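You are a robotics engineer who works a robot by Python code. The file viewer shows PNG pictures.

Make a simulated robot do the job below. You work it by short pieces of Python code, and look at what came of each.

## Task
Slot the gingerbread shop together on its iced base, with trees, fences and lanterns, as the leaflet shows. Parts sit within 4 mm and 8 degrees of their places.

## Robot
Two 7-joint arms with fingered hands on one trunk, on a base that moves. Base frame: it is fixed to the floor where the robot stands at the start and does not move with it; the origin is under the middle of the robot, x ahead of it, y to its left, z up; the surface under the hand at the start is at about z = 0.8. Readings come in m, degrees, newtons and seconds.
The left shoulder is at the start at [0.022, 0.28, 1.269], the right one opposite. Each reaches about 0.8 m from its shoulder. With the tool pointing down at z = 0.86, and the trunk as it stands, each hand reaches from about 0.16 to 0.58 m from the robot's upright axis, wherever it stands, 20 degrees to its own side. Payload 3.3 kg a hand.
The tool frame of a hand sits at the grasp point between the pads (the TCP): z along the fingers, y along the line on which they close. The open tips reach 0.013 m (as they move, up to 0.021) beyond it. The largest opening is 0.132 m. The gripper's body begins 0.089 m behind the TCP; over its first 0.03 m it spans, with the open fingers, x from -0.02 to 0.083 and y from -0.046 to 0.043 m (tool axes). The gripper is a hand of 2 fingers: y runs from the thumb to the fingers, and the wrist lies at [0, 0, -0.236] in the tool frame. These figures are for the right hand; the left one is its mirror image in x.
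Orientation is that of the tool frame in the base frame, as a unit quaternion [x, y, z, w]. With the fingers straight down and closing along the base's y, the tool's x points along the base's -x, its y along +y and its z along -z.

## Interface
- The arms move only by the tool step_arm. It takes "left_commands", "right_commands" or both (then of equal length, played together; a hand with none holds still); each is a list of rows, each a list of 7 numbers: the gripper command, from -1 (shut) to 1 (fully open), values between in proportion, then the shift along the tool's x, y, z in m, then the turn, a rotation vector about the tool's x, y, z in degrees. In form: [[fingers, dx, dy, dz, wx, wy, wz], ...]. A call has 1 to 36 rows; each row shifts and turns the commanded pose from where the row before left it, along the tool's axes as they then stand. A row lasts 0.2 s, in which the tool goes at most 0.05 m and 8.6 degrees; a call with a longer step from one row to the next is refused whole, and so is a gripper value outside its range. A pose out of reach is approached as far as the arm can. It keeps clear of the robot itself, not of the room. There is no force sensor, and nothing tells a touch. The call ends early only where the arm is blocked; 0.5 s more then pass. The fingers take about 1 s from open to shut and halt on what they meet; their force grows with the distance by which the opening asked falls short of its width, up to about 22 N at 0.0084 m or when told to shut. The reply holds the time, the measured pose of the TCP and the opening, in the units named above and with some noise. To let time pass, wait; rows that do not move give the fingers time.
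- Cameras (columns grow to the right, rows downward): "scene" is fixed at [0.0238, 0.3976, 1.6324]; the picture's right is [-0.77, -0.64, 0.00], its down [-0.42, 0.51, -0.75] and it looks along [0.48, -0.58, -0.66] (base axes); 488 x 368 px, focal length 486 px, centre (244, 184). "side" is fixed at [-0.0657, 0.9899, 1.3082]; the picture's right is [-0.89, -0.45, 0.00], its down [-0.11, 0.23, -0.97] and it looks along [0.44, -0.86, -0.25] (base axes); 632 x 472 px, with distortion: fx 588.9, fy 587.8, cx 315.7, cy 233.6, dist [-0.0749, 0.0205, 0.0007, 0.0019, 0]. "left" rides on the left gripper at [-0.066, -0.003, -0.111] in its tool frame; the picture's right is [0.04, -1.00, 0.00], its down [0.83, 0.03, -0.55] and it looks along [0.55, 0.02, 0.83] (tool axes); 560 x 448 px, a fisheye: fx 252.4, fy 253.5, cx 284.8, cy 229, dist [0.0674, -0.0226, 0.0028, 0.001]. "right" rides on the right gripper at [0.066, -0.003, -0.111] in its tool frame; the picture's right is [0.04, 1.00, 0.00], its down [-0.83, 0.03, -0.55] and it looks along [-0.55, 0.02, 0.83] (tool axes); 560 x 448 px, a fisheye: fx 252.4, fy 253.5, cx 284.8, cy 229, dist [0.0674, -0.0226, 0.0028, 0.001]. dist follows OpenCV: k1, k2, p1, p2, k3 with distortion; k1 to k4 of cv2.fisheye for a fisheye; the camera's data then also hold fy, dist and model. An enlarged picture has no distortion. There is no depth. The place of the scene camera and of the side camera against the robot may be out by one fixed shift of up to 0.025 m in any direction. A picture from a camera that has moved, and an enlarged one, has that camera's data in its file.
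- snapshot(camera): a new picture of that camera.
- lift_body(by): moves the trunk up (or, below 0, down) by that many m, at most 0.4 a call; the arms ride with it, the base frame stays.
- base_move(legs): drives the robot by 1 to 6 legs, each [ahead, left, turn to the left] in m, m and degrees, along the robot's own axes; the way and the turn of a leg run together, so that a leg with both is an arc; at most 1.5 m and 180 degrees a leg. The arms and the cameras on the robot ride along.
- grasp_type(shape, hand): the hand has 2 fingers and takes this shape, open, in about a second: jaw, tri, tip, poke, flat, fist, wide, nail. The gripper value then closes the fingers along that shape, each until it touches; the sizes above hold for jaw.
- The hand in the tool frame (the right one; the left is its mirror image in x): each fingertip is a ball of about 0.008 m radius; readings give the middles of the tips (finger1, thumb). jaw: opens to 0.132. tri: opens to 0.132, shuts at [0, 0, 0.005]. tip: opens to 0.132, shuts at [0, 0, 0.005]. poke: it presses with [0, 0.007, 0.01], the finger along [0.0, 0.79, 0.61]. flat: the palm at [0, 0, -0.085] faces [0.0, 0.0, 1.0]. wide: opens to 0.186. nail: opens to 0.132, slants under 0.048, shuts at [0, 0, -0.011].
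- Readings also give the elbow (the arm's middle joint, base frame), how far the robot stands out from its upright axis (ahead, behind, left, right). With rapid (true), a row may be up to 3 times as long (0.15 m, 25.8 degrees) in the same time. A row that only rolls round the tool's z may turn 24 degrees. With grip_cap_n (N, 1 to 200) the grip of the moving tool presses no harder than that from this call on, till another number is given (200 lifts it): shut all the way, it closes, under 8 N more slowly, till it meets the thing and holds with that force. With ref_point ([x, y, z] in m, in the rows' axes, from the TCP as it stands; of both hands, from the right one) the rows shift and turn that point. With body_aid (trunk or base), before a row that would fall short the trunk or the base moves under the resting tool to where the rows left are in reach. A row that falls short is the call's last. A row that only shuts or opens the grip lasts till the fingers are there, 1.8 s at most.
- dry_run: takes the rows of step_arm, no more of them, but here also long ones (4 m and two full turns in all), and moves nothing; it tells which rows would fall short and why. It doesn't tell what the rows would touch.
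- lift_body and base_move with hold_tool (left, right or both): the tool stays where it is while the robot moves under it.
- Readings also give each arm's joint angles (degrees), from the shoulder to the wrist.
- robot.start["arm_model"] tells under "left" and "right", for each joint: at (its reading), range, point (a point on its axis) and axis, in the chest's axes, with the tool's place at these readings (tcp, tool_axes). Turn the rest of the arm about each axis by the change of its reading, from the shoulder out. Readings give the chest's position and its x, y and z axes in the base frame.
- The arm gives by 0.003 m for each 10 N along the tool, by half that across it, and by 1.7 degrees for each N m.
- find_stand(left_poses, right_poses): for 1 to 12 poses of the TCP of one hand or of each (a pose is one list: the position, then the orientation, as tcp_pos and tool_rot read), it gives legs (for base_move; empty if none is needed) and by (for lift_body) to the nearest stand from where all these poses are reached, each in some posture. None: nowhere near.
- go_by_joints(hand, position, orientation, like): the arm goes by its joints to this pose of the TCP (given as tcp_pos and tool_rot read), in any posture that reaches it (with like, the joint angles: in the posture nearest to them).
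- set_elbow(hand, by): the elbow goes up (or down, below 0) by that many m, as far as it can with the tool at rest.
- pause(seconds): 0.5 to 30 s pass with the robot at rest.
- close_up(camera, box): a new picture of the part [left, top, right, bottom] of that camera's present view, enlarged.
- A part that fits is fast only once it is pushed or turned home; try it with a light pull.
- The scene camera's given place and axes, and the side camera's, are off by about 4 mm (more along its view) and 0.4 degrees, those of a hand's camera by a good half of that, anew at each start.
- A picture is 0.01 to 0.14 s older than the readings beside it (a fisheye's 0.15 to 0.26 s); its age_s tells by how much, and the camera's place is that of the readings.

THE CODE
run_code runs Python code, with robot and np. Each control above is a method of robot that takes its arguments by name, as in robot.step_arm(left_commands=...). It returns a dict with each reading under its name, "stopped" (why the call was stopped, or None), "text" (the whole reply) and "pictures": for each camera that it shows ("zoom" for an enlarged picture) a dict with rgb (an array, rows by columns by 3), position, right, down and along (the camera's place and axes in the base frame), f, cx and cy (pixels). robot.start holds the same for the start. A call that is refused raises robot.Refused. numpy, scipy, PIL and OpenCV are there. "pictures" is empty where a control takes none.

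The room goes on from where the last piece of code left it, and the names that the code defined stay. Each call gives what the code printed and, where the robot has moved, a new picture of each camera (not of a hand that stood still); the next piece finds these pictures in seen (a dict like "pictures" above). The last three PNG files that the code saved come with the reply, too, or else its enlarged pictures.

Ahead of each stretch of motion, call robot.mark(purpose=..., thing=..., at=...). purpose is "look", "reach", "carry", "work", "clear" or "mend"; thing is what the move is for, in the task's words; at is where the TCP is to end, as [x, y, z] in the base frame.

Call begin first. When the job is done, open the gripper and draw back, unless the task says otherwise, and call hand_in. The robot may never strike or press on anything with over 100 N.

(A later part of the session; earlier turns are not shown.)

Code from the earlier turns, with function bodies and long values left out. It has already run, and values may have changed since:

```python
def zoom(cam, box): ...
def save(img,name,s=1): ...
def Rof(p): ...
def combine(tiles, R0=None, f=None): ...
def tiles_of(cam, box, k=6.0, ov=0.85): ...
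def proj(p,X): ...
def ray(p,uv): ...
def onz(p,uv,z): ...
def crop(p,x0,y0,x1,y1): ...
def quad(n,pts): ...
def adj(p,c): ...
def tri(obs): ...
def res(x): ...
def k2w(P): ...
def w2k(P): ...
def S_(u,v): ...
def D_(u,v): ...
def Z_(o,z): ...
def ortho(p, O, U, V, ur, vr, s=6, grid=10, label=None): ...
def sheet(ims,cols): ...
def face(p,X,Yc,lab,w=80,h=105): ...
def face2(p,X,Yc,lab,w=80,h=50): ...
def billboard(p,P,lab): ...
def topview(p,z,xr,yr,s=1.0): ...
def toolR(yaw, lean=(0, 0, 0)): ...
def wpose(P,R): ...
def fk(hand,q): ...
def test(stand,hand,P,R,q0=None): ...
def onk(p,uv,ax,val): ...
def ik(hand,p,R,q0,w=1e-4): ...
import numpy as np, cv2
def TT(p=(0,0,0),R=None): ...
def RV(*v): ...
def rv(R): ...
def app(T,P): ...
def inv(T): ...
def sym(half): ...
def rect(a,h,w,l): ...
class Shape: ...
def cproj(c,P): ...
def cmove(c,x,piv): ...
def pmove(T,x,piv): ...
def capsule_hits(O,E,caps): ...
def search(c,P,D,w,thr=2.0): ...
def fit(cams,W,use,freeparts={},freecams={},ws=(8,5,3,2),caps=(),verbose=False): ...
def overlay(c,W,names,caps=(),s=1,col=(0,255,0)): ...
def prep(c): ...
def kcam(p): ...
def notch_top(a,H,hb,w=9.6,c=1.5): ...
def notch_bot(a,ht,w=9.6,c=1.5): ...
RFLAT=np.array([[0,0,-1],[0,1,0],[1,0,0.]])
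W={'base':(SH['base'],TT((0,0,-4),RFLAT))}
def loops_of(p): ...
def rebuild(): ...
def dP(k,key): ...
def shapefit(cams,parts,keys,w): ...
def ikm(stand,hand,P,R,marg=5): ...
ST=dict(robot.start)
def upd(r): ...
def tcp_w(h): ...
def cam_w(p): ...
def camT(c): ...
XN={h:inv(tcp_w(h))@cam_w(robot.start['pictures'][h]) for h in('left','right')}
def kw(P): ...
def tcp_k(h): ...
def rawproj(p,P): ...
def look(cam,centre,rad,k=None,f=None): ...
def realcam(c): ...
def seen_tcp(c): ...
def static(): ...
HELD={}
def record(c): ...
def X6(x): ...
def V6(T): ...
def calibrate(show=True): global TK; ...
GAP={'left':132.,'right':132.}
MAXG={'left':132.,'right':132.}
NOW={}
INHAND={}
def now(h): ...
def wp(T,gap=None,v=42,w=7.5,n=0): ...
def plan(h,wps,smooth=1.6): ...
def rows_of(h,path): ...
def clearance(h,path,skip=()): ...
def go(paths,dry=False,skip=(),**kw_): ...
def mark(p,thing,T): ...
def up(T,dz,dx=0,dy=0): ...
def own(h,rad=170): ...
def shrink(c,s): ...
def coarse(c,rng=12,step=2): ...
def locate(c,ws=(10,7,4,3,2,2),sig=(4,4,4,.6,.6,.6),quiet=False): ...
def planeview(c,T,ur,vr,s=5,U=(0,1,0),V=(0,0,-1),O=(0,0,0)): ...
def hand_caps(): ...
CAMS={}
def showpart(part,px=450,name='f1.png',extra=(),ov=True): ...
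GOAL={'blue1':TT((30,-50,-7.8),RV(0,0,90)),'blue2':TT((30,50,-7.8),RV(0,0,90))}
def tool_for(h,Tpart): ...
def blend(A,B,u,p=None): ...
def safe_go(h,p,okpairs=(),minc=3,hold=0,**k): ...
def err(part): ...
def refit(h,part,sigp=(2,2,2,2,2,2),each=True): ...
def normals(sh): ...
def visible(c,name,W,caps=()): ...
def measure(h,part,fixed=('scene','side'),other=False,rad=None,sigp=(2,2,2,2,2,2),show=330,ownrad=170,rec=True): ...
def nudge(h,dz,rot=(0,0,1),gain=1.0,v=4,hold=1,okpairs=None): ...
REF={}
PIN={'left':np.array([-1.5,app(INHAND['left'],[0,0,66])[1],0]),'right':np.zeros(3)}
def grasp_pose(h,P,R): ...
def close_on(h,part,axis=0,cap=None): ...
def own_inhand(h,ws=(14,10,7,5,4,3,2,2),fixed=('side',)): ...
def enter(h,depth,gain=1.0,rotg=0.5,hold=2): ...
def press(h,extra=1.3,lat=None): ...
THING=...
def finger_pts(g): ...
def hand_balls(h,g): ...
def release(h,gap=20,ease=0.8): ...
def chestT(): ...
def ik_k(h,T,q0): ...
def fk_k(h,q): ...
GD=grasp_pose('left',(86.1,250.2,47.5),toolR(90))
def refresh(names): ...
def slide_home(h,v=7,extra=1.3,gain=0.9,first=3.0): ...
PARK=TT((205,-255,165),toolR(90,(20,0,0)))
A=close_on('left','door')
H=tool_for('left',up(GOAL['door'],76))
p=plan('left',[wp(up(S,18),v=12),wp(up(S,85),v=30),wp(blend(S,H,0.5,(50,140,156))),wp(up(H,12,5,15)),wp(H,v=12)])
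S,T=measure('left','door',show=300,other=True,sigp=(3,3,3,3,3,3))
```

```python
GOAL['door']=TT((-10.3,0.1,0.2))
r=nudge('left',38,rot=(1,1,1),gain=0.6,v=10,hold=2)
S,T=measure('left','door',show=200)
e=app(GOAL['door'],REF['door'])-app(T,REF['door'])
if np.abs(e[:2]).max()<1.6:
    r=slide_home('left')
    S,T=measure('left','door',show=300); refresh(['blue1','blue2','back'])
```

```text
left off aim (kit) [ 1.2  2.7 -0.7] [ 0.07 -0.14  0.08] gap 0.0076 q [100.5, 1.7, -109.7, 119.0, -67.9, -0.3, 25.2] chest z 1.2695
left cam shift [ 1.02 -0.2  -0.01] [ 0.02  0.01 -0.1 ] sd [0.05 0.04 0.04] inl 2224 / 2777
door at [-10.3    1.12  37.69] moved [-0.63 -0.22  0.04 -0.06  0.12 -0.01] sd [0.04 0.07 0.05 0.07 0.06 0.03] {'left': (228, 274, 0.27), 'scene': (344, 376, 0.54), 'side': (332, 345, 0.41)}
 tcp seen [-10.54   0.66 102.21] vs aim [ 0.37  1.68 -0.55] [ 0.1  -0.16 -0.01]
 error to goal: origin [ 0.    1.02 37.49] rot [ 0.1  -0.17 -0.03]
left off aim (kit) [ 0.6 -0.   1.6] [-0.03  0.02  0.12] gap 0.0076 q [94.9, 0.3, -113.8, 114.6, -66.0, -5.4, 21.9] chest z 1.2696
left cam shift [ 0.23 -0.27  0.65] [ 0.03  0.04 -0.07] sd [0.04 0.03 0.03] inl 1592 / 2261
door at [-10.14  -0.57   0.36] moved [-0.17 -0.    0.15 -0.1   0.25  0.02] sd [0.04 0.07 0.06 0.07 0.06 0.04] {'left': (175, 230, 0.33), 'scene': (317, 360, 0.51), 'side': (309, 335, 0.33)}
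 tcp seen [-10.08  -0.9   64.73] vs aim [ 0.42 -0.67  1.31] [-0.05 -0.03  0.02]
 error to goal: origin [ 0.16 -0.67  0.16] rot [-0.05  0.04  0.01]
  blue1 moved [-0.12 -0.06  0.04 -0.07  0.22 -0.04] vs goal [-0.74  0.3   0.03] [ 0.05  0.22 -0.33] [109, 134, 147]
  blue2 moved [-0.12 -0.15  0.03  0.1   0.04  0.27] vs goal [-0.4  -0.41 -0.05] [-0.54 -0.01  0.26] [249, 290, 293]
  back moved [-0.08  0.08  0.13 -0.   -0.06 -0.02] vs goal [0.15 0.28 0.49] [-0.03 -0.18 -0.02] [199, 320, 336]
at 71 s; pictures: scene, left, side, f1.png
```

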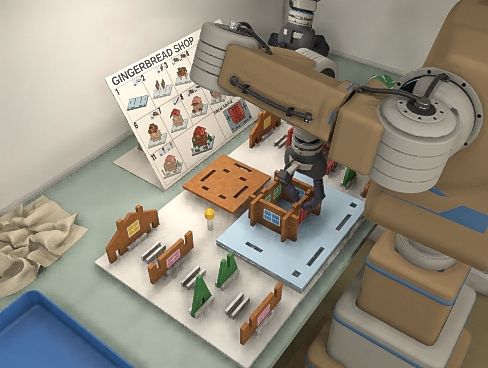

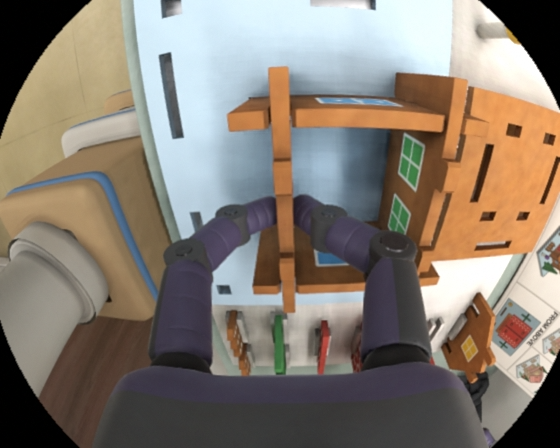

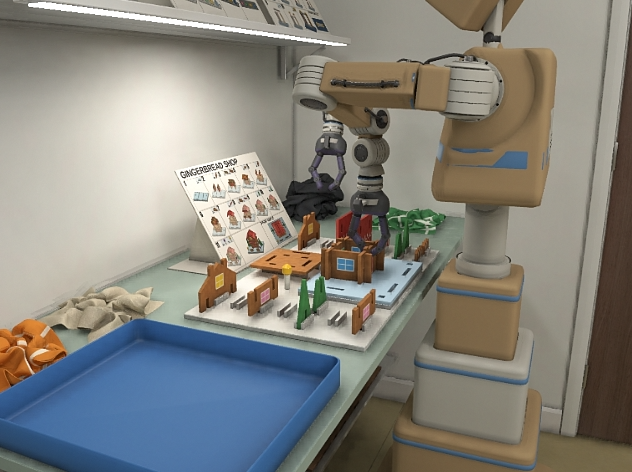

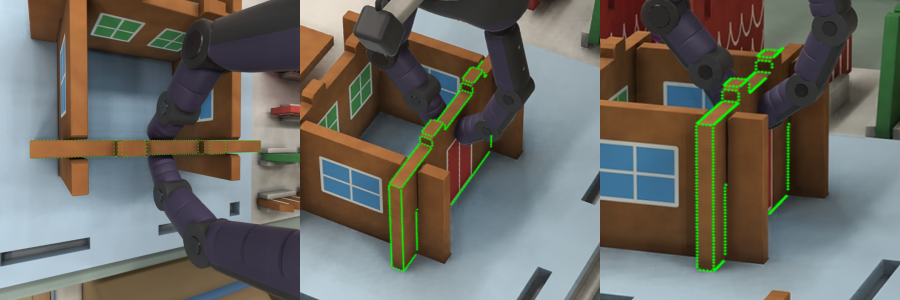

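```python
A=release('left',gap=19)
GF=TT((199.2,-7,9),toolR(180))
p=plan('left',[wp(up(A,42),v=20),wp(blend(A,GF,0.55,(105,0,125)),gap=90),wp(up(GF,75),gap=132)])
print(robot.dry_run(left_commands=rows_of('left',p+[(up(GF,30),132),(GF,132),(up(GF,-6),132)]))['text'])
mark('reach',THING['floor'],GF)
r=safe_go('left',p,minc=2)
r=upd(robot.grasp_type(shape='wide',hand='left')); MAXG['left']=186.; GAP['left']=186.
print(ST['left_fingertips'],ST['left_finger_gap'])
c,S=own('left')
save(planeview(c,S,(-120,120),(-20,90),3,O=(-9.5,0,0)),'f1.png')
```

```text
left off aim (kit) [-0.4 -0.2 -0.5] [0.02 0.05 0.11] gap 0.0176 q [94.9, 0.3, -113.8, 114.8, -66.1, -5.5, 22.1] chest z 1.2695
left hand would fall short: row 19 (row 19: the arm would meet the robot's body; short by 0.006 m and 0.0 degrees; another posture of the arm reaches the last pose; with body_aid the robot looks for a place from which the rows are in reach)
left fingertips at the last pose, as now bent (base frame): [[0.626, -0.268, 0.823], [0.624, -0.234, 0.823]]
16 rows; near {('hand', 'door'): (5.2, 0)}
left off aim (kit) [-1.  -0.1  0.4] [0.15 0.42 0.21] gap 0.1317 q [92.0, -12.1, -117.3, 42.6, -71.7, 21.1, 57.8] chest z 1.2686
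[[0.0001, 0.1015, -0.012], [0.0002, -0.1009, -0.0151]] 0.1853
left cam shift [ 0.87 -0.73 -0.51] [ 0.09 -0.    0.04] sd [0.1  0.06 0.04] inl 1374 / 1761
EH [-0.95 -0.91 -2.07 -0.12  0.05 -0.17] [ 1.13 -1.2   5.23  0.06  0.02 -0.04] TK [-1.32 -2.82  0.65  0.03 -0.03  0.06] last res [-0.57  0.42  0.83  0.    0.09  0.01]
seen tcp [199.51  -6.47  83.28] vs aim [ 0.31  0.53 -0.72] [0.19 0.47 0.1 ]
at 77 s; pictures: scene, left, side, f1.png
```

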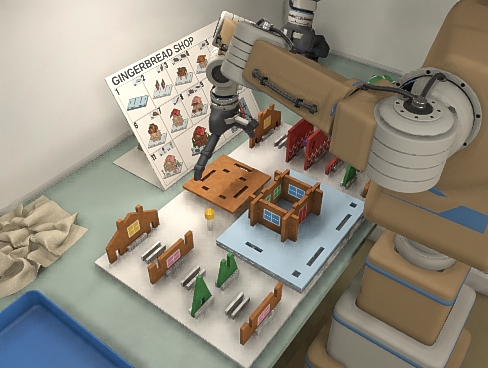

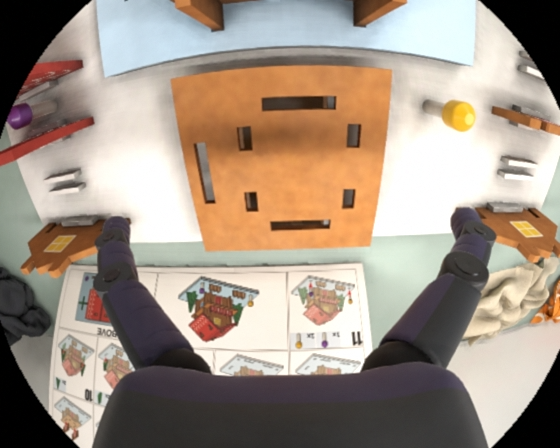

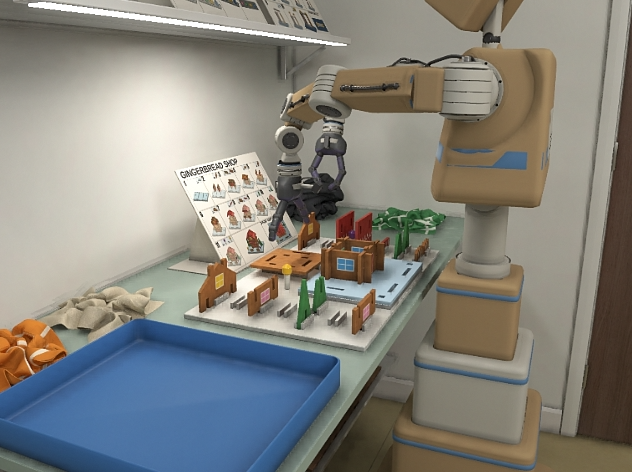

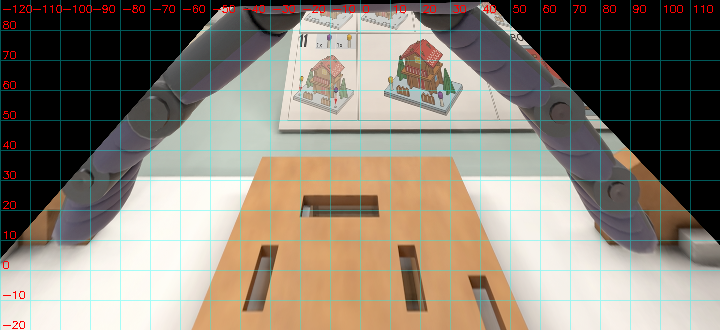

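```python
NOW['left']=S
def finger_pts(g):
    y=g/2+8; ys=[8,12,22.3,74,86,101]
    return np.array([[y,np.interp(y,ys,[5,5,5,5,-1.7,-13.5])],[np.interp(y,ys,[20.5,24,32.5,70,80,91]),np.interp(y,ys,[-12,-12.5,-13.5,-16,-21,-31])],[np.interp(y,ys,[40,42,46.5,58,64,72]),np.interp(y,ys,[-39,-39,-40,-45,-48,-54])],[28,-85]])
RFl=RV(0,-10,0)@toolR(180); print(RFl[:,2])
GF=TT((199.2,-7,7.6),RFl)@TT((1.0,1.0,1.7)); print(GF[:3,3])
p=plan('left',[wp(up(GF,30),gap=174,v=25),wp(GF,gap=172,v=12)])
r=safe_go('left',p,hold=2)
print(ST['left_fingertips'])
S,T=measure('left','floor',show=400)
print([np.round(app(S,np.array(t)*1000),1) for t in ST['left_fingertips']])
```

```text
[ 0.1736  0.     -0.9848]
[200.48    -8.       6.0995]
8 rows; near {('hand', 'floor'): (6.0, 7)}
left off aim (kit) [ 0.1  0.1 -0.8] [ 0.03 -0.13  0.21] gap 0.1727 q [82.6, -6.3, -115.4, 56.0, -60.7, -2.9, 65.8] chest z 1.2686
[[0.0, 0.0935, -0.0074], [-0.0002, -0.0938, -0.0098]]
Traceback (most recent call last):
  File "code52", line 11, in <module>
    S,T=measure('left','floor',show=400)
        ~~~~~~~^^^^^^^^^^^^^^^^^^^^^^^^^
  File "code32", line 8, in measure
    q=locate(c)
  File "code24", line 20, in locate
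    p0=c['p'].copy(); coarse(c)
                      ~~~~~~^^^
  File "code24", line 15, in coarse
    a=cv2.remap(gx,u[...,0],u[...,1],1)[0]; b=cv2.remap(gy,u[...,0],u[...,1],1)[0]
      ~~~~~~~~~^^^^^^^^^^^^^^^^^^^^^^^^
cv2.error: OpenCV(4.12.0) /io/opencv/modules/imgproc/src/imgwarp.cpp:1703: error: (-215:Assertion failed) !_map1.empty() in function 'remap'
at 80 s; pictures: scene, left, side, 946_zoom.png, 947_zoom.png, 948_zoom.png
```

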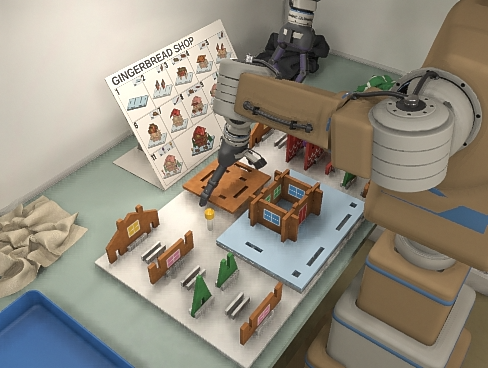

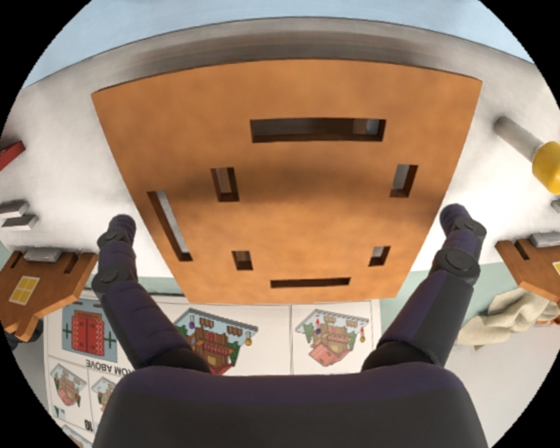

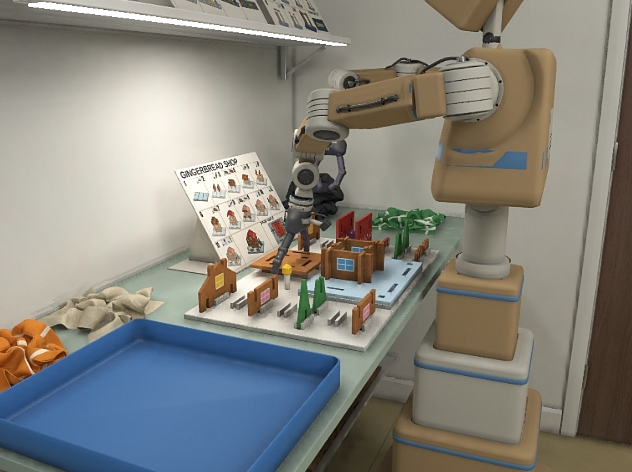

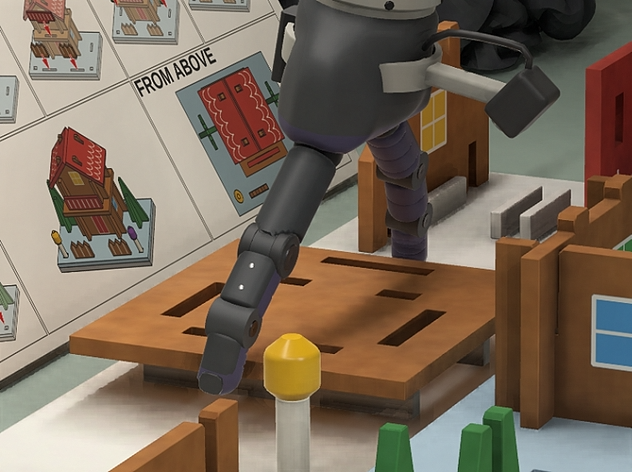

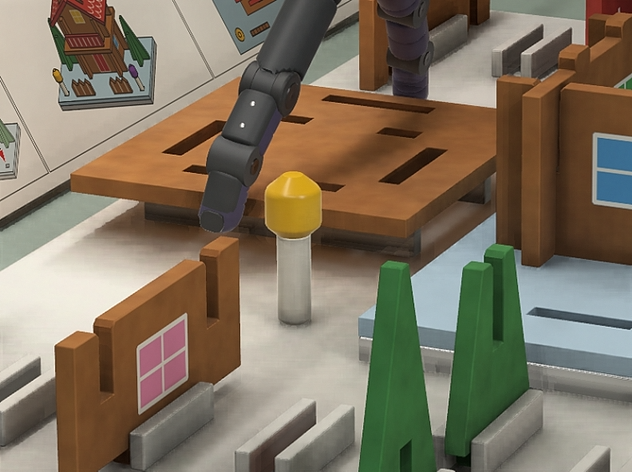

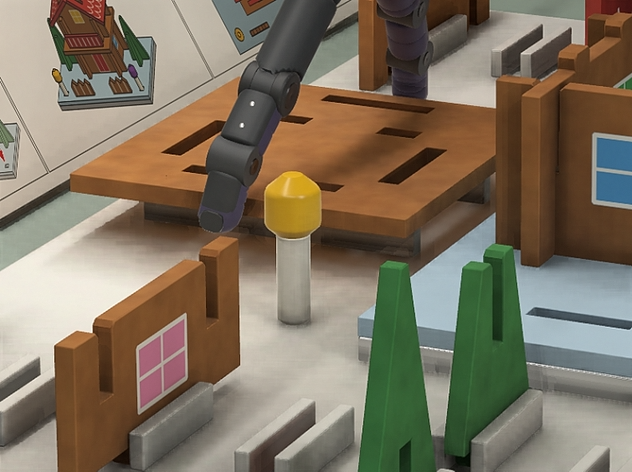

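```python
HELD.pop('left',None)
def measure(h,part,fixed=('scene','side'),other=False,rad=None,sigp=(2,2,2,2,2,2),show=330,ownrad=170,rec=True,rigid=False):
    sh,T=W[part]; cen=app(T,sh.box.mean(0)); cams={}; rad=rad or 125
    c=look(h,app(tcp_k(h),[0,0,45]),ownrad,f=800 if ownrad<200 else 620); cams[h]=c
    for f_ in fixed: cams[f_]=look(f_,cen,rad)
    if other: o='left' if h=='right' else 'right'; cams[o]=look(o,cen,rad+25)
    keep=HELD.get(h); HELD[h]=part; caps=hand_caps()
    try:
        if keep==part: W[part]=(sh,seen_tcp(c)@INHAND[h])
        nst=sum(len(visible(c,n,W,caps)) for n in static())
        if nst<400: rigid=True
        if not rigid:
            q=locate(c)
            if rec and q>0.55: record(c); calibrate(False)
        S=seen_tcp(c)
        if keep==part: W[part]=(sh,S@INHAND[h])
        for k in cams:
            if k==h: continue
            if k in XN: locate(cams[k])
            else: fit({'c':cams[k]},W,static(),{},{'c':[.05,.05,.05,.02,.02,.02]},ws=(3,2,2),caps=caps)
        c['ws']=1.8; c['wt']=0.5
        out,stat=fit(cams,W,[part],{part:sigp},{h:(1.2,1.2,1.2,.15,.15,.15)} if rigid else {},ws=(16,12,9,7,5,4,3,2,2),caps=caps)
        S=seen_tcp(c)
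    finally:
        if keep is None: del HELD[h]
    T=W[part][1]; print(part,'at',np.round(T[:3,3],2),'rigid' if rigid else '','moved',np.round(out[part][0],2),'sd',np.round(out[part][1][:3],2),{k[0]:(v[1],v[0],round(v[2],2)) for k,v in stat.items()})
    print(' tcp seen',np.round(S[:3,3],2),'vs aim',np.round(S[:3,3]-now(h)[:3,3],2),np.round(rv(S[:3,:3]@now(h)[:3,:3].T),2))
    NOW[h]=S; CAMS.clear(); CAMS.update(cams)
    if keep==part: INHAND[h]=inv(S)@T
    if part in GOAL and keep==part and np.linalg.norm(T[:2,3]-GOAL[part][:2,3])<40: err(part)
    showpart(part,show)
    return S,T
S,T=measure('left','floor',show=400)
print([np.round(app(S,np.array(t)*1000),1) for t in ST['left_fingertips']], np.round(app(S,[0,0,-2.7]),1), np.round(app(tcp_k('left'),[0,0,-2.7]),1))
```

```text
floor at [199.16   4.96   8.22] rigid moved [ 0.   -0.07 -0.03  0.06 -0.01  0.02] sd [0.07 0.09 0.06] {'left': (826, 1045, 0.45), 'scene': (919, 948, 0.28), 'side': (745, 805, 0.15)}
 tcp seen [199.48  -9.36   5.46] vs aim [-1.   -1.36 -0.64] [-0.02 -0.21  0.19]
[array([ 198.5, -102.9,   12.8]), array([197.2,  84.4,  15. ])] [199.   -9.4   8.1] [200.1  -7.9   8. ]
at 80 s; pictures: f1.png
```

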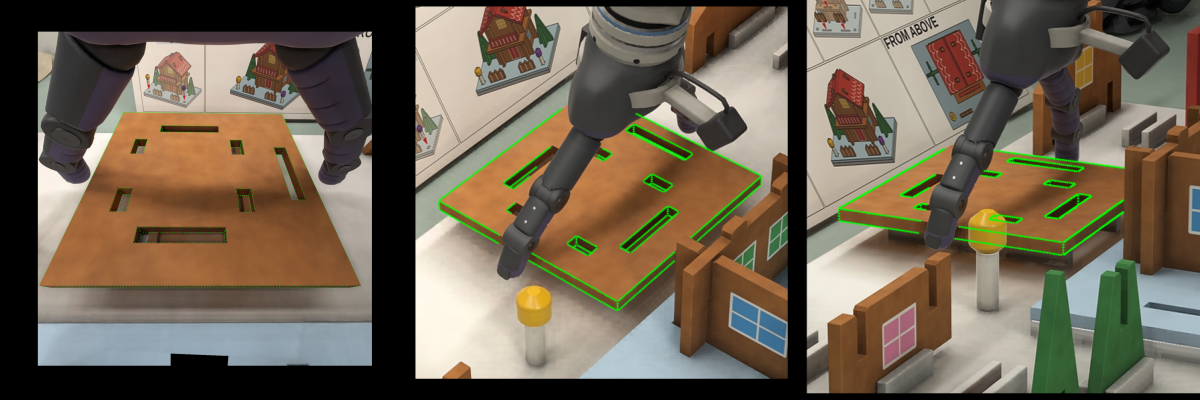

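```python
def tipview(h,S,px=300,keys=None):
    ims=[]
    for k,c in CAMS.items():
        if keys and k not in keys: continue
        for t in ST[h+'_fingertips']:
            P=app(S,np.array(t)*1000); u=cproj(c,P); r=8*c['f']/np.linalg.norm(P-c['p']); s=px/(5*r)
            im=cv2.warpAffine(c['rgb'],np.array([[s,0,px/2-(u[0]-.5)*s],[0,s,px/2-(u[1]-.5)*s]]),(px,px),flags=cv2.INTER_CUBIC); im=(255*(im/255.)**0.6).astype(np.uint8)
            cv2.circle(im,(px//2,px//2),int(r*s),(255,0,0),1); ims.append(im)
    return sheet(ims,len(ims))
save(tipview('left',S,260),'f1.png')
```

```text
at 80 s; pictures: f1.png
```

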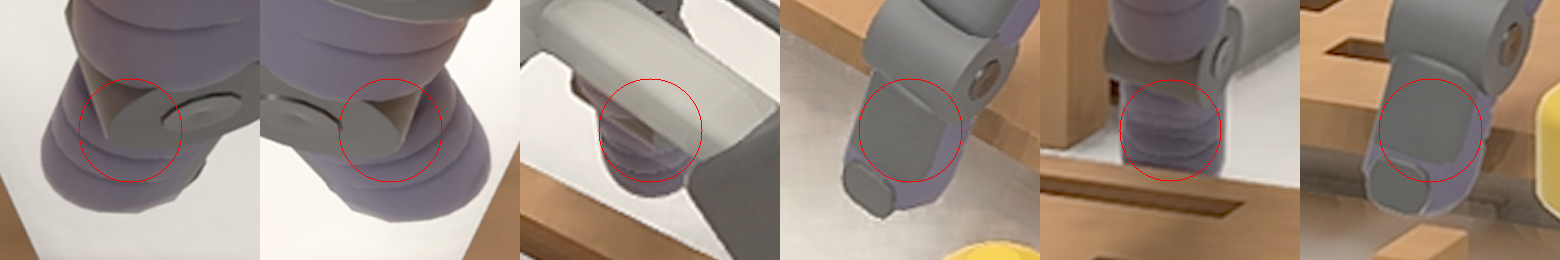

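```python
A=up(S,0,0.8,1.5)
r=go({'left':[(A,166),(A,0)]})
print(ST['left_fingertips'])
HELD['left']='floor'; INHAND['left']=inv(A)@W['floor'][1]
GOAL['floor']=TT((29.8,0,70.0+4),RFLAT)
mark('carry',THING['floor'],tool_for('left',GOAL['floor']))
r=safe_go('left',plan('left',[wp(up(A,22),v=9)]),hold=2)
print(ST['left_fingertips'])
S,T=measure('left','floor',show=400,sigp=(3,3,3,4,4,4),rigid=True); print(np.round(rv(T[:3,:3]@(RV(0,0,90)@RFLAT).T),2))
```

```text
left off aim (kit) [0.6 0.5 3.2] [-0.07 -0.04  0.01] gap 0.1564 q [82.7, -6.0, -115.3, 56.2, -60.7, -2.8, 65.6] chest z 1.2686
[[-0.0005, 0.084, -0.0014], [0.0, -0.0838, -0.0022]]
6 rows; near {}
left off aim (kit) [1.  2.3 1.4] [-0.07 -0.04  0.01] gap 0.1553 q [86.7, -5.0, -115.5, 61.0, -62.0, -1.3, 69.0] chest z 1.2665
[[-0.0005, 0.084, -0.0014], [0.0, -0.0845, -0.0008]]
floor at [199.02   4.86  28.17] rigid moved [-0.8  -1.31 -2.61  0.06 -0.05  0.01] sd [0.07 0.09 0.06] {'left': (735, 968, 0.5), 'scene': (933, 956, 0.28), 'side': (781, 806, 0.17)}
 tcp seen [200.46  -7.16  28.  ] vs aim [0.18 0.71 0.53] [-0.04 -0.05 -0.02]
[-0.01 -0.06  0.04]
at 82 s; pictures: scene, left, side, f1.png
```

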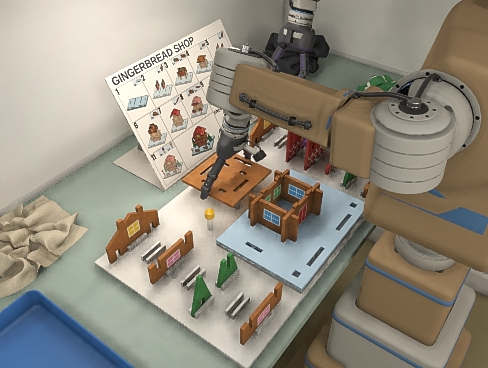

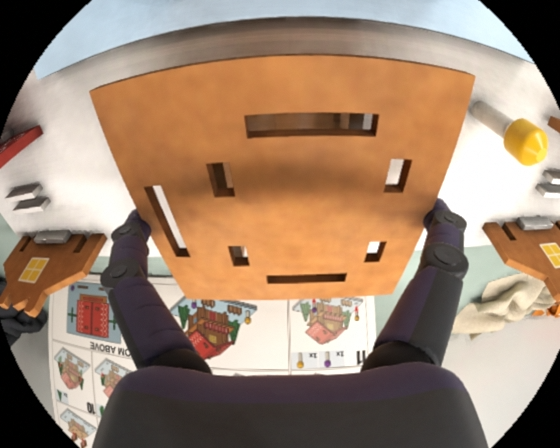

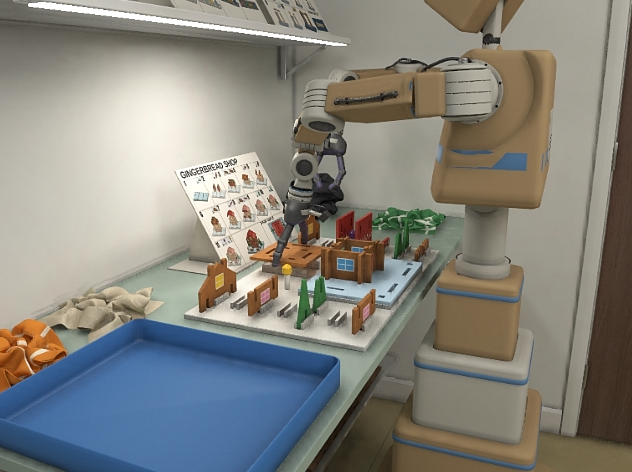

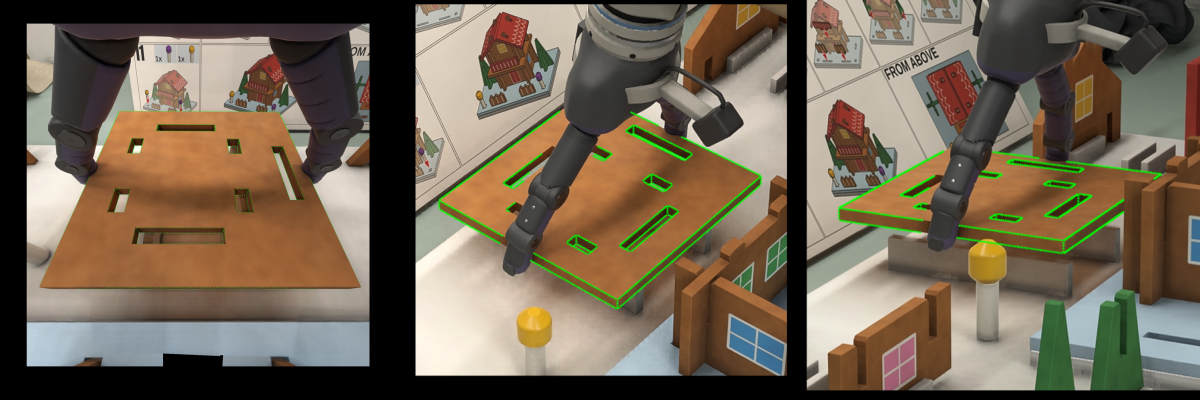

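```python
H=tool_for('left',up(GOAL['floor'],13))
p=plan('left',[wp(up(S,85),v=30),wp(blend(S,H,0.5,(115,0,122)),w=6.5),wp(up(H,20),w=6.5),wp(H,v=10)])
r=safe_go('left',p,hold=2)
S,T=measure('left','floor',show=400,sigp=(3,3,3,3,3,3),rigid=True,rad=140); refresh(['door','back'])
```

```text
23 rows; near {('part', 'door'): (6.0, 22), ('part', 'back'): (5.8, 20)}
left off aim (kit) [-0.4  1.6 -0.7] [-0.16  0.24 -0.28] gap 0.1549 q [98.0, 12.6, -113.7, 118.4, -56.9, -6.1, 12.4] chest z 1.2688
floor at [29.82  2.62 86.  ] rigid moved [ 0.03  0.99 -1.6  -0.1  -0.07 -0.04] sd [0.05 0.08 0.05] {'left': (737, 947, 0.58), 'scene': (818, 884, 0.3), 'side': (883, 908, 0.21)}
 tcp seen [17.73  1.28 86.46] vs aim [-0.05  2.71 -0.36] [-0.12  0.23 -0.24]
 error to goal: origin [ 0.02  2.62 12.  ] rot [-0.18  0.16 -0.22]
  door moved [-0.06 -0.23 -0.14  0.17 -0.26  0.09] vs goal [ 0.28 -0.79  0.02] [ 0.12 -0.22  0.1 ] [17, 141, 209]
  back moved [-0.28 -0.12  0.02  0.04 -0.18 -0.15] vs goal [-0.02  0.19  0.51] [ 0.01 -0.36 -0.16] [10, 135, 165]
at 88 s; pictures: scene, left, side, f1.png
```

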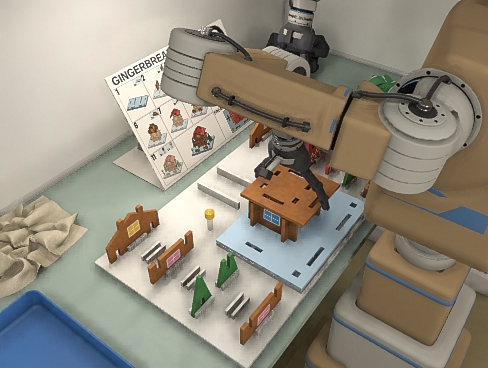

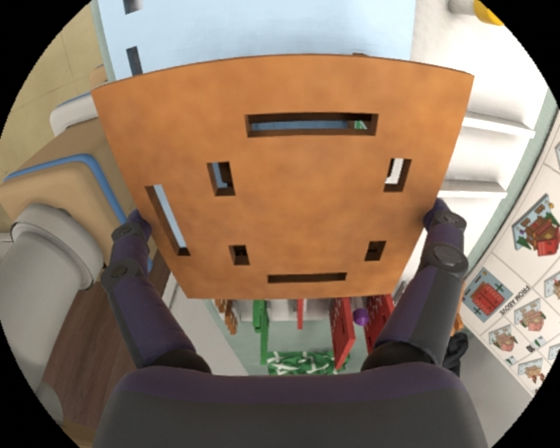

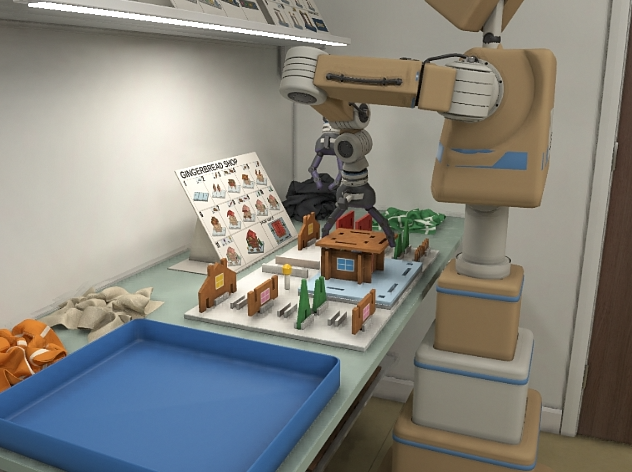

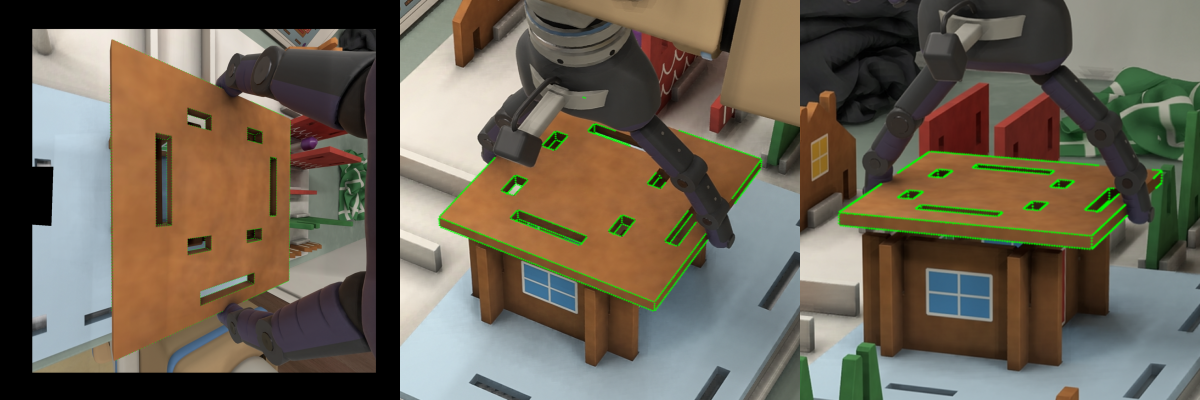

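```python
GOAL['floor']=TT((29.4,-0.3,74.1),RV(0,0,0.2)@RFLAT)
r=nudge('left',8.7,rot=(0.7,0.7,1),gain=0.8,v=3,hold=2)
S,T=measure('left','floor',show=250,rigid=True,rad=140)
e=GOAL['floor'][:3,3]-T[:3,3]
if abs(e[0])<0.9 and abs(e[1])<1.3:
    r=slide_home('left',v=3,first=1.0,extra=1.0,gain=0.7)
    S,T=measure('left','floor',show=400,rigid=True,rad=140)
```

```text
left off aim (kit) [ 0.6 -1.4  0.4] [ 0.34 -0.2   0.14] gap 0.1549 q [97.7, 11.5, -113.8, 117.9, -57.2, -6.7, 13.5] chest z 1.2688
floor at [29.87 -0.36 83.24] rigid moved [-0.76  0.8  -0.43  0.04  0.05  0.01] sd [0.05 0.08 0.05] {'left': (710, 953, 0.63), 'scene': (823, 888, 0.31), 'side': (874, 903, 0.19)}
 tcp seen [17.77 -1.82 83.62] vs aim [ 0.37 -0.7   0.38] [ 0.24 -0.24  0.15]
 error to goal: origin [ 0.47 -0.06  9.14] rot [ 0.15 -0.18  0.07]
left off aim (kit) [ 0.8 -0.7  0.1] [ 0.02  0.13 -0.02] gap 0.155 q [96.2, 11.3, -114.6, 116.9, -56.7, -7.8, 12.4] chest z 1.2689
floor at [29.47 -0.42 74.11] rigid moved [-0.84  0.15  1.64 -0.09  0.01 -0.06] sd [0.05 0.09 0.06] {'left': (733, 875, 0.42), 'scene': (737, 814, 0.29), 'side': (876, 899, 0.19)}
 tcp seen [17.37 -1.91 74.27] vs aim [-0.07 -0.14  0.79] [-0.05  0.1  -0.07]
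 error to goal: origin [ 0.07 -0.12  0.01] rot [ 0. -0. -0.]
at 90 s; pictures: scene, left, side, f1.png
```

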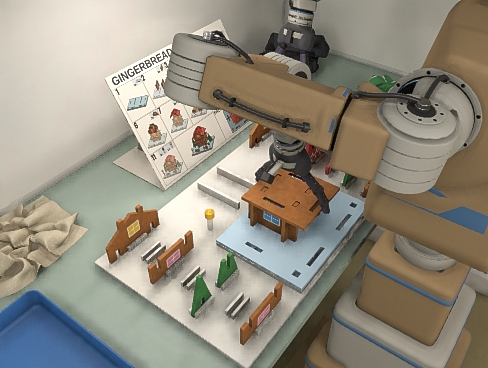

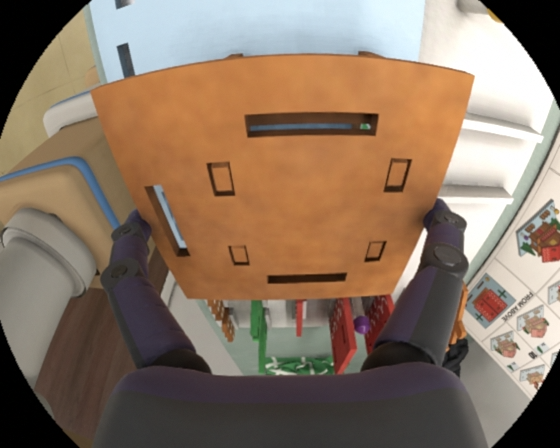

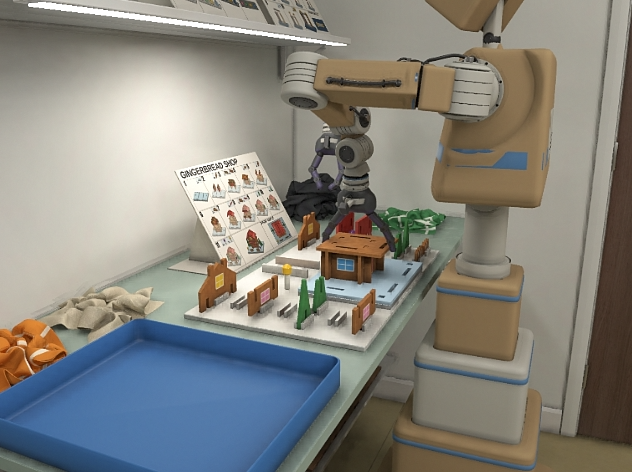

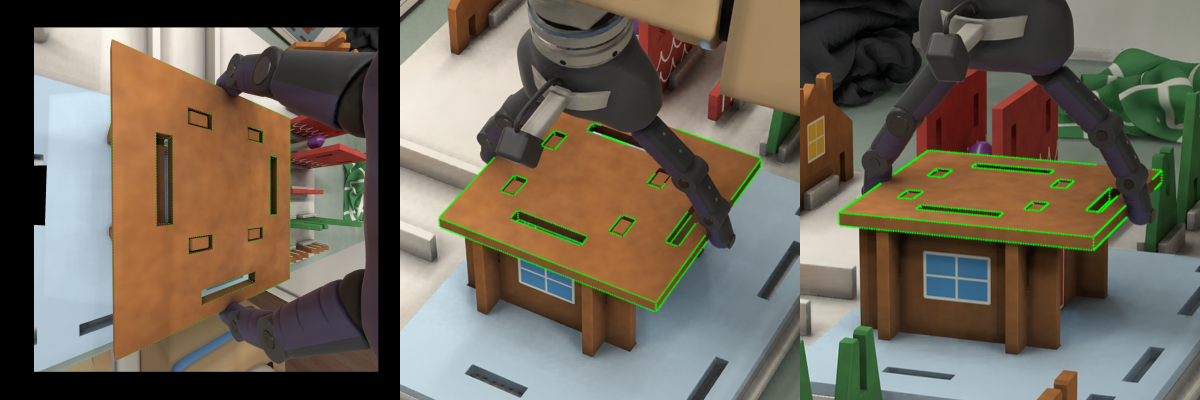

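```python
A=now('left'); HELD.pop('left'); mark('clear',THING['floor'],up(A,70))
r=go({'left':[(up(A,0.6),160),(up(A,0.6),176)]})
def trunk(by):
    z0=ST['chest position'][2]; b={h:tcp_k(h) for h in('left','right')}; r=upd(robot.lift_body(by=by))
    for h in b:
        d=tcp_k(h)[:3,3]-b[h][:3,3]; NOW[h]=up(now(h),by*1000)
        if h in HELD: W[HELD[h]]=(W[HELD[h]][0],NOW[h]@INHAND[h])
        print(h,'moved',np.round(d,1),'off aim',np.round(tcp_k(h)[:3,3]-NOW[h][:3,3],1))
    print('chest',ST['chest position'],ST['chest axes'][2])
trunk(0.07)
A=now('left')
GP=grasp_pose('left',(142.1,250.3,34.5),toolR(90))
p=plan('left',[wp(blend(A,GP,0.5,(95,150,135)),gap=40),wp(up(GP,48),gap=21),wp(GP,v=14)])
mark('reach',THING['pink1'],GP)
r=safe_go('left',p,hold=1)
S,T=measure('left','pink1',show=200); print(np.round(app(S,PIN['left']),2),ST['left_fingertips'])
```

```text
left off aim (kit) [ 0.4 -0.3 -2. ] [ 0.14 -0.06  0.06] gap 0.1753 q [96.2, 11.2, -114.6, 116.9, -56.7, -8.0, 12.4] chest z 1.2689
left moved [ 0.3 -1.7 71.3] off aim [ 0.7 -2.  -0.7]
right moved [ 1.4  3.1 67.8] off aim [ 2.1  0.  -2.4]
chest [0.1702, -0.3565, 1.338] [0.0079, 0.0, 1.0]
13 rows; near {('hand', 'pink1'): (5.2, 10)}
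left off aim (kit) [ 1.8 -0.7 -2.6] [ 0.02 -0.19  0.11] gap 0.0213 q [78.6, 34.6, -114.9, 75.3, -56.9, -1.8, -47.7] chest z 1.3376
left cam shift [-0.39 -0.28 -0.69] [0.03 0.02 0.07] sd [0.08 0.05 0.04] inl 676 / 938
pink1 at [142.07 250.5  -17.19]  moved [-0.32  0.2   0.17  0.03 -0.6   0.11] sd [0.05 0.06 0.06] {'left': (208, 304, 0.52), 'scene': (267, 311, 0.64), 'side': (263, 299, 0.24)}
 tcp seen [142.02 248.35  32.61] vs aim [ 0.92 -0.45 -1.89] [-0.11 -0.16  0.09]
[143.02 249.85  32.61] [[-0.0002, 0.0158, 0.0054], [0.0, -0.0188, 0.0042]]
at 97 s; pictures: scene, right, left, side, f1.png
```

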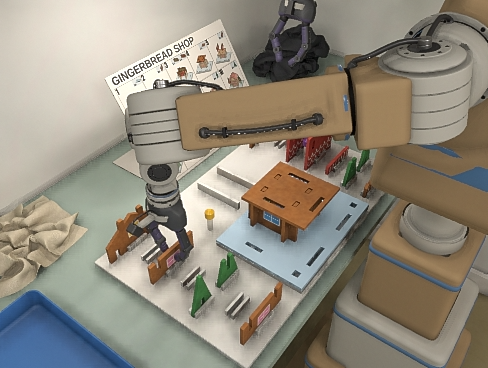

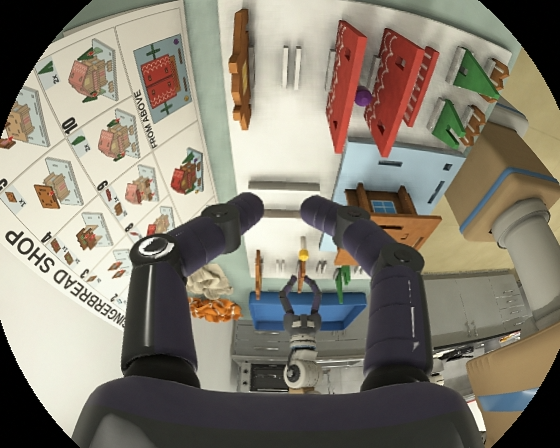

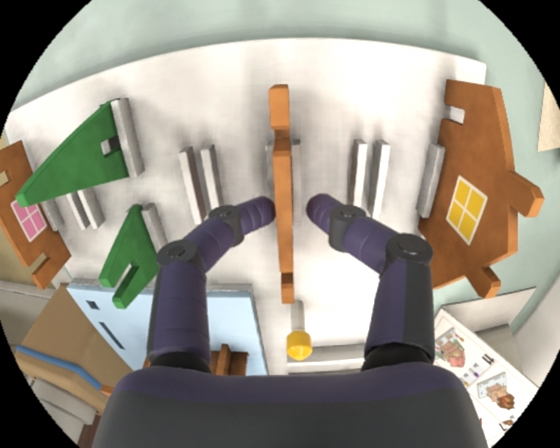

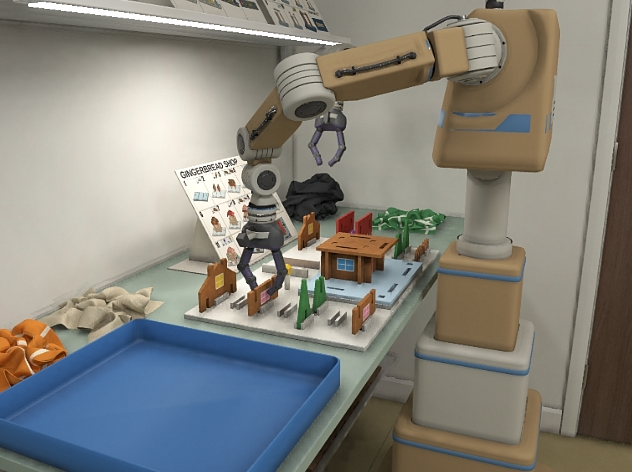

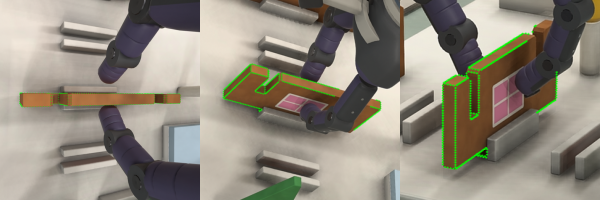

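```python
refresh(['floor'])
def onfloor(p,R=np.eye(3)):
    F=W['floor'][1]@TT((0,0,0),RFLAT.T); yaw=rv(F[:3,:3])[2]
    return TT((F[0,3],F[1,3],78.1),RV(0,0,yaw))@TT(p,R)
GOAL['pink1']=onfloor((0,-50,-7.2),RV(0,0,90)); GOAL['pink2']=onfloor((0,50,-7.2),RV(0,0,90))
A=close_on('left','pink1'); print(ST['left_fingertips'])
S,T=measure('left','pink1',show=200)
H=tool_for('left',up(GOAL['pink1'],12.5))
p=plan('left',[wp(up(S,18),v=12),wp(up(S,95),v=35),wp(blend(S,H,0.55,(85,100,152))),wp(up(H,16)),wp(H,v=12)])
mark('carry',THING['pink1'],tool_for('left',GOAL['pink1']))
r=safe_go('left',p,hold=2)
S,T=measure('left','pink1',show=300,sigp=(3,3,3,3,3,3))
```

```text
floor moved [-0.15 -0.11  0.02 -0.01 -0.09  0.02] vs goal [-0.08 -0.23  0.04] [-0.01 -0.1   0.02] [26]
left off aim (kit) [-0.1 -1.   0.3] [ 0.13 -0.03  0.02] gap 0.0047 q [78.5, 34.8, -114.8, 75.8, -56.9, -2.2, -47.5] chest z 1.3376
[[-0.0004, 0.0086, 0.0053], [0.0002, -0.0089, 0.0042]]
left cam shift [ 0.66  0.15 -0.32] [-0.04 -0.06 -0.03] sd [0.07 0.05 0.04] inl 698 / 1050
pink1 at [142.26 249.8  -16.26]  moved [-0.98 -1.02  1.24 -0.08 -2.22 -0.03] sd [0.05 0.06 0.07] {'left': (131, 262, 0.84), 'scene': (241, 301, 0.5), 'side': (219, 279, 0.5)}
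 tcp seen [140.65 248.69  32.25] vs aim [ 0.09  0.35 -0.34] [ 0.01  0.02 -0.  ]
21 rows; near {('part', 'h_pink1'): (-4.2, 0), ('part', 'board'): (3.0, 0), ('part', 'floor'): (5.3, 20)}
left off aim (kit) [-2.2 -1.3  0.9] [ 0.03  0.12 -0.31] gap 0.0047 q [87.8, -3.1, -106.0, 97.4, -71.8, -5.1, 99.8] chest z 1.3406
left cam shift [-0.32 -0.22 -0.57] [ 0.03 -0.06 -0.04] sd [0.04 0.05 0.03] inl 2352 / 2890
pink1 at [ 28.23 -51.39  84.38]  moved [-0.13  0.03 -0.   -0.15 -0.17 -0.04] sd [0.04 0.05 0.04] {'left': (237, 286, 0.42), 'scene': (391, 418, 0.42), 'side': (416, 435, 0.31)}
 tcp seen [ 29.45 -50.55 132.91] vs aim [-1.19 -0.79  0.98] [-0.05  0.05 -0.38]
 error to goal: origin [-1.29 -0.86 13.48] rot [-0.2  -0.12 -0.43]
at 104 s; pictures: scene, left, side, f1.png
```

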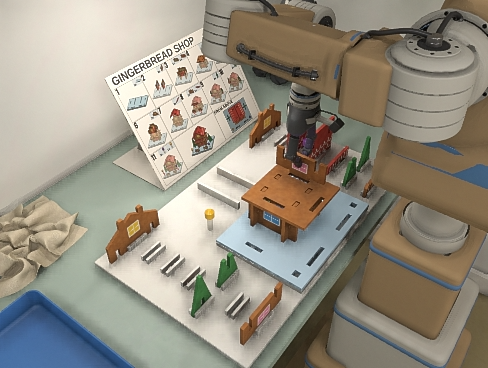

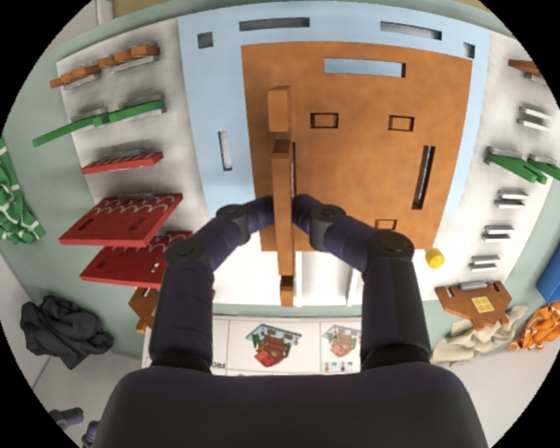

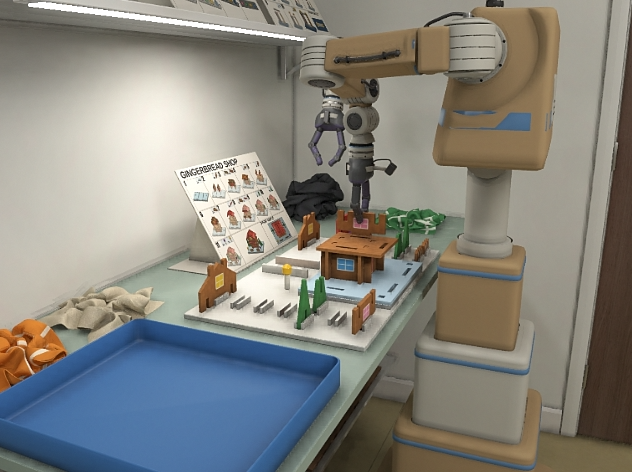

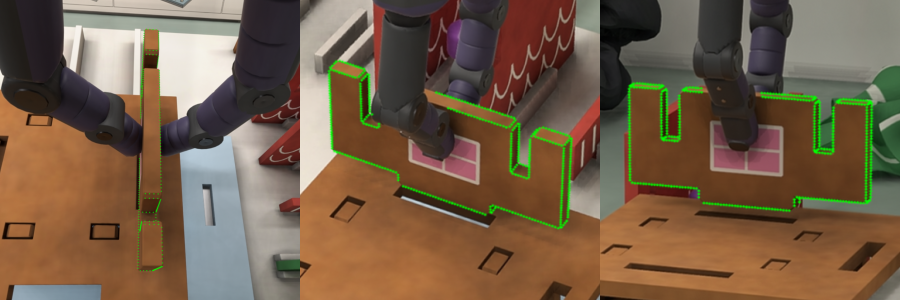

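```python
refresh(['floor'])
GOAL['pink1']=onfloor((0,-50,-7.2),RV(0,0,90)); GOAL['pink2']=onfloor((0,50,-7.2),RV(0,0,90))
def goalerr(h):
    part=HELD[h]; ref=REF.get(part,np.zeros(3)); return app(W[part][1],ref)-app(GOAL[part],ref)
def tab_insert(h,depth,fixed=('scene','side'),g0=0.5,**k):
    part=HELD[h]
    nudge(h,depth+1.7,rot=(0.6,0.6,1),gain=g0,hold=2); S,T=measure(h,part,fixed=fixed,show=200,**k)
    e=goalerr(h)
    if np.abs(e[:2]).max()>1.5: print('still off',e); return False
    enter(h,e[2]-depth+2.8,gain=0.75); S,T=measure(h,part,fixed=fixed,show=200,**k)
    e=goalerr(h)
    if e[2]>depth-1.2: print('not in',e); return False
    press(h); S,T=measure(h,part,fixed=fixed,show=300,**k)
    return abs(goalerr(h)[2])<0.8
print(tab_insert('left',7.2))
```

```text
floor moved [ 0.08  0.08  0.    0.    0.09 -0.02] vs goal [-0.   -0.16  0.03] [-0.01 -0.01  0.  ] [540, 809, 979]
left off aim (kit) [0.4 0.7 0.4] [-0.09  0.05  0.33] gap 0.0045 q [87.2, -3.1, -106.5, 96.8, -71.5, -5.5, 99.6] chest z 1.3406
left cam shift [ 1.25 -0.44  0.11] [ 0.01  0.13 -0.05] sd [0.04 0.04 0.03] inl 2363 / 2905
pink1 at [ 29.35 -50.8   79.64]  moved [-0.19 -0.03 -0.72 -0.2  -0.07  0.03] sd [0.04 0.05 0.04] {'left': (181, 292, 0.72), 'scene': (392, 412, 0.46), 'side': (401, 426, 0.4)}
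 tcp seen [ 30.81 -49.87 128.89] vs aim [0.65 0.26 0.55] [-0.    0.06  0.27]
 error to goal: origin [-0.22 -0.35  8.74] rot [-0.35 -0.1   0.09]
left off aim (kit) [-0.6  1.4 -0.8] [-0.09 -0.    0.11] gap 0.0045 q [86.7, -3.1, -106.9, 96.3, -71.1, -5.9, 99.1] chest z 1.3406
left cam shift [0.56 0.52 0.19] [ 0.   -0.03 -0.06] sd [0.04 0.04 0.03] inl 2278 / 2783
pink1 at [ 29.43 -49.92  75.34]  moved [ 0.15 -0.17  0.44 -0.09 -0.   -0.06] sd [0.04 0.05 0.04] {'left': (189, 294, 0.54), 'scene': (349, 382, 0.44), 'side': (372, 404, 0.34)}
 tcp seen [ 30.75 -48.77 124.14] vs aim [-0.22  0.85 -0.41] [-0.01  0.02  0.06]
 error to goal: origin [-0.15  0.54  4.44] rot [-0.45 -0.07  0.05]
left off aim (kit) [ 0.3 -0.2  0.6] [-0.07  0.09  0.05] gap 0.0045 q [86.1, -3.4, -107.3, 95.3, -70.7, -6.1, 98.5] chest z 1.3406
left cam shift [-0.64 -0.98 -0.02] [ 0.03 -0.04  0.05] sd [0.04 0.04 0.03] inl 2230 / 2727
pink1 at [ 29.51 -50.78  71.2 ]  moved [-0.01  0.13  0.33  0.29  0.08  0.04] sd [0.04 0.05 0.04] {'left': (187, 288, 0.62), 'scene': (353, 369, 0.32), 'side': (377, 396, 0.31)}
 tcp seen [ 30.89 -49.91 119.68] vs aim [-0.01 -0.52  1.27] [ 0.01  0.   -0.03]
 error to goal: origin [-0.06 -0.32  0.3 ] rot [-0.15  0.    0.06]
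True
at 107 s; pictures: scene, left, side, f1.png
```

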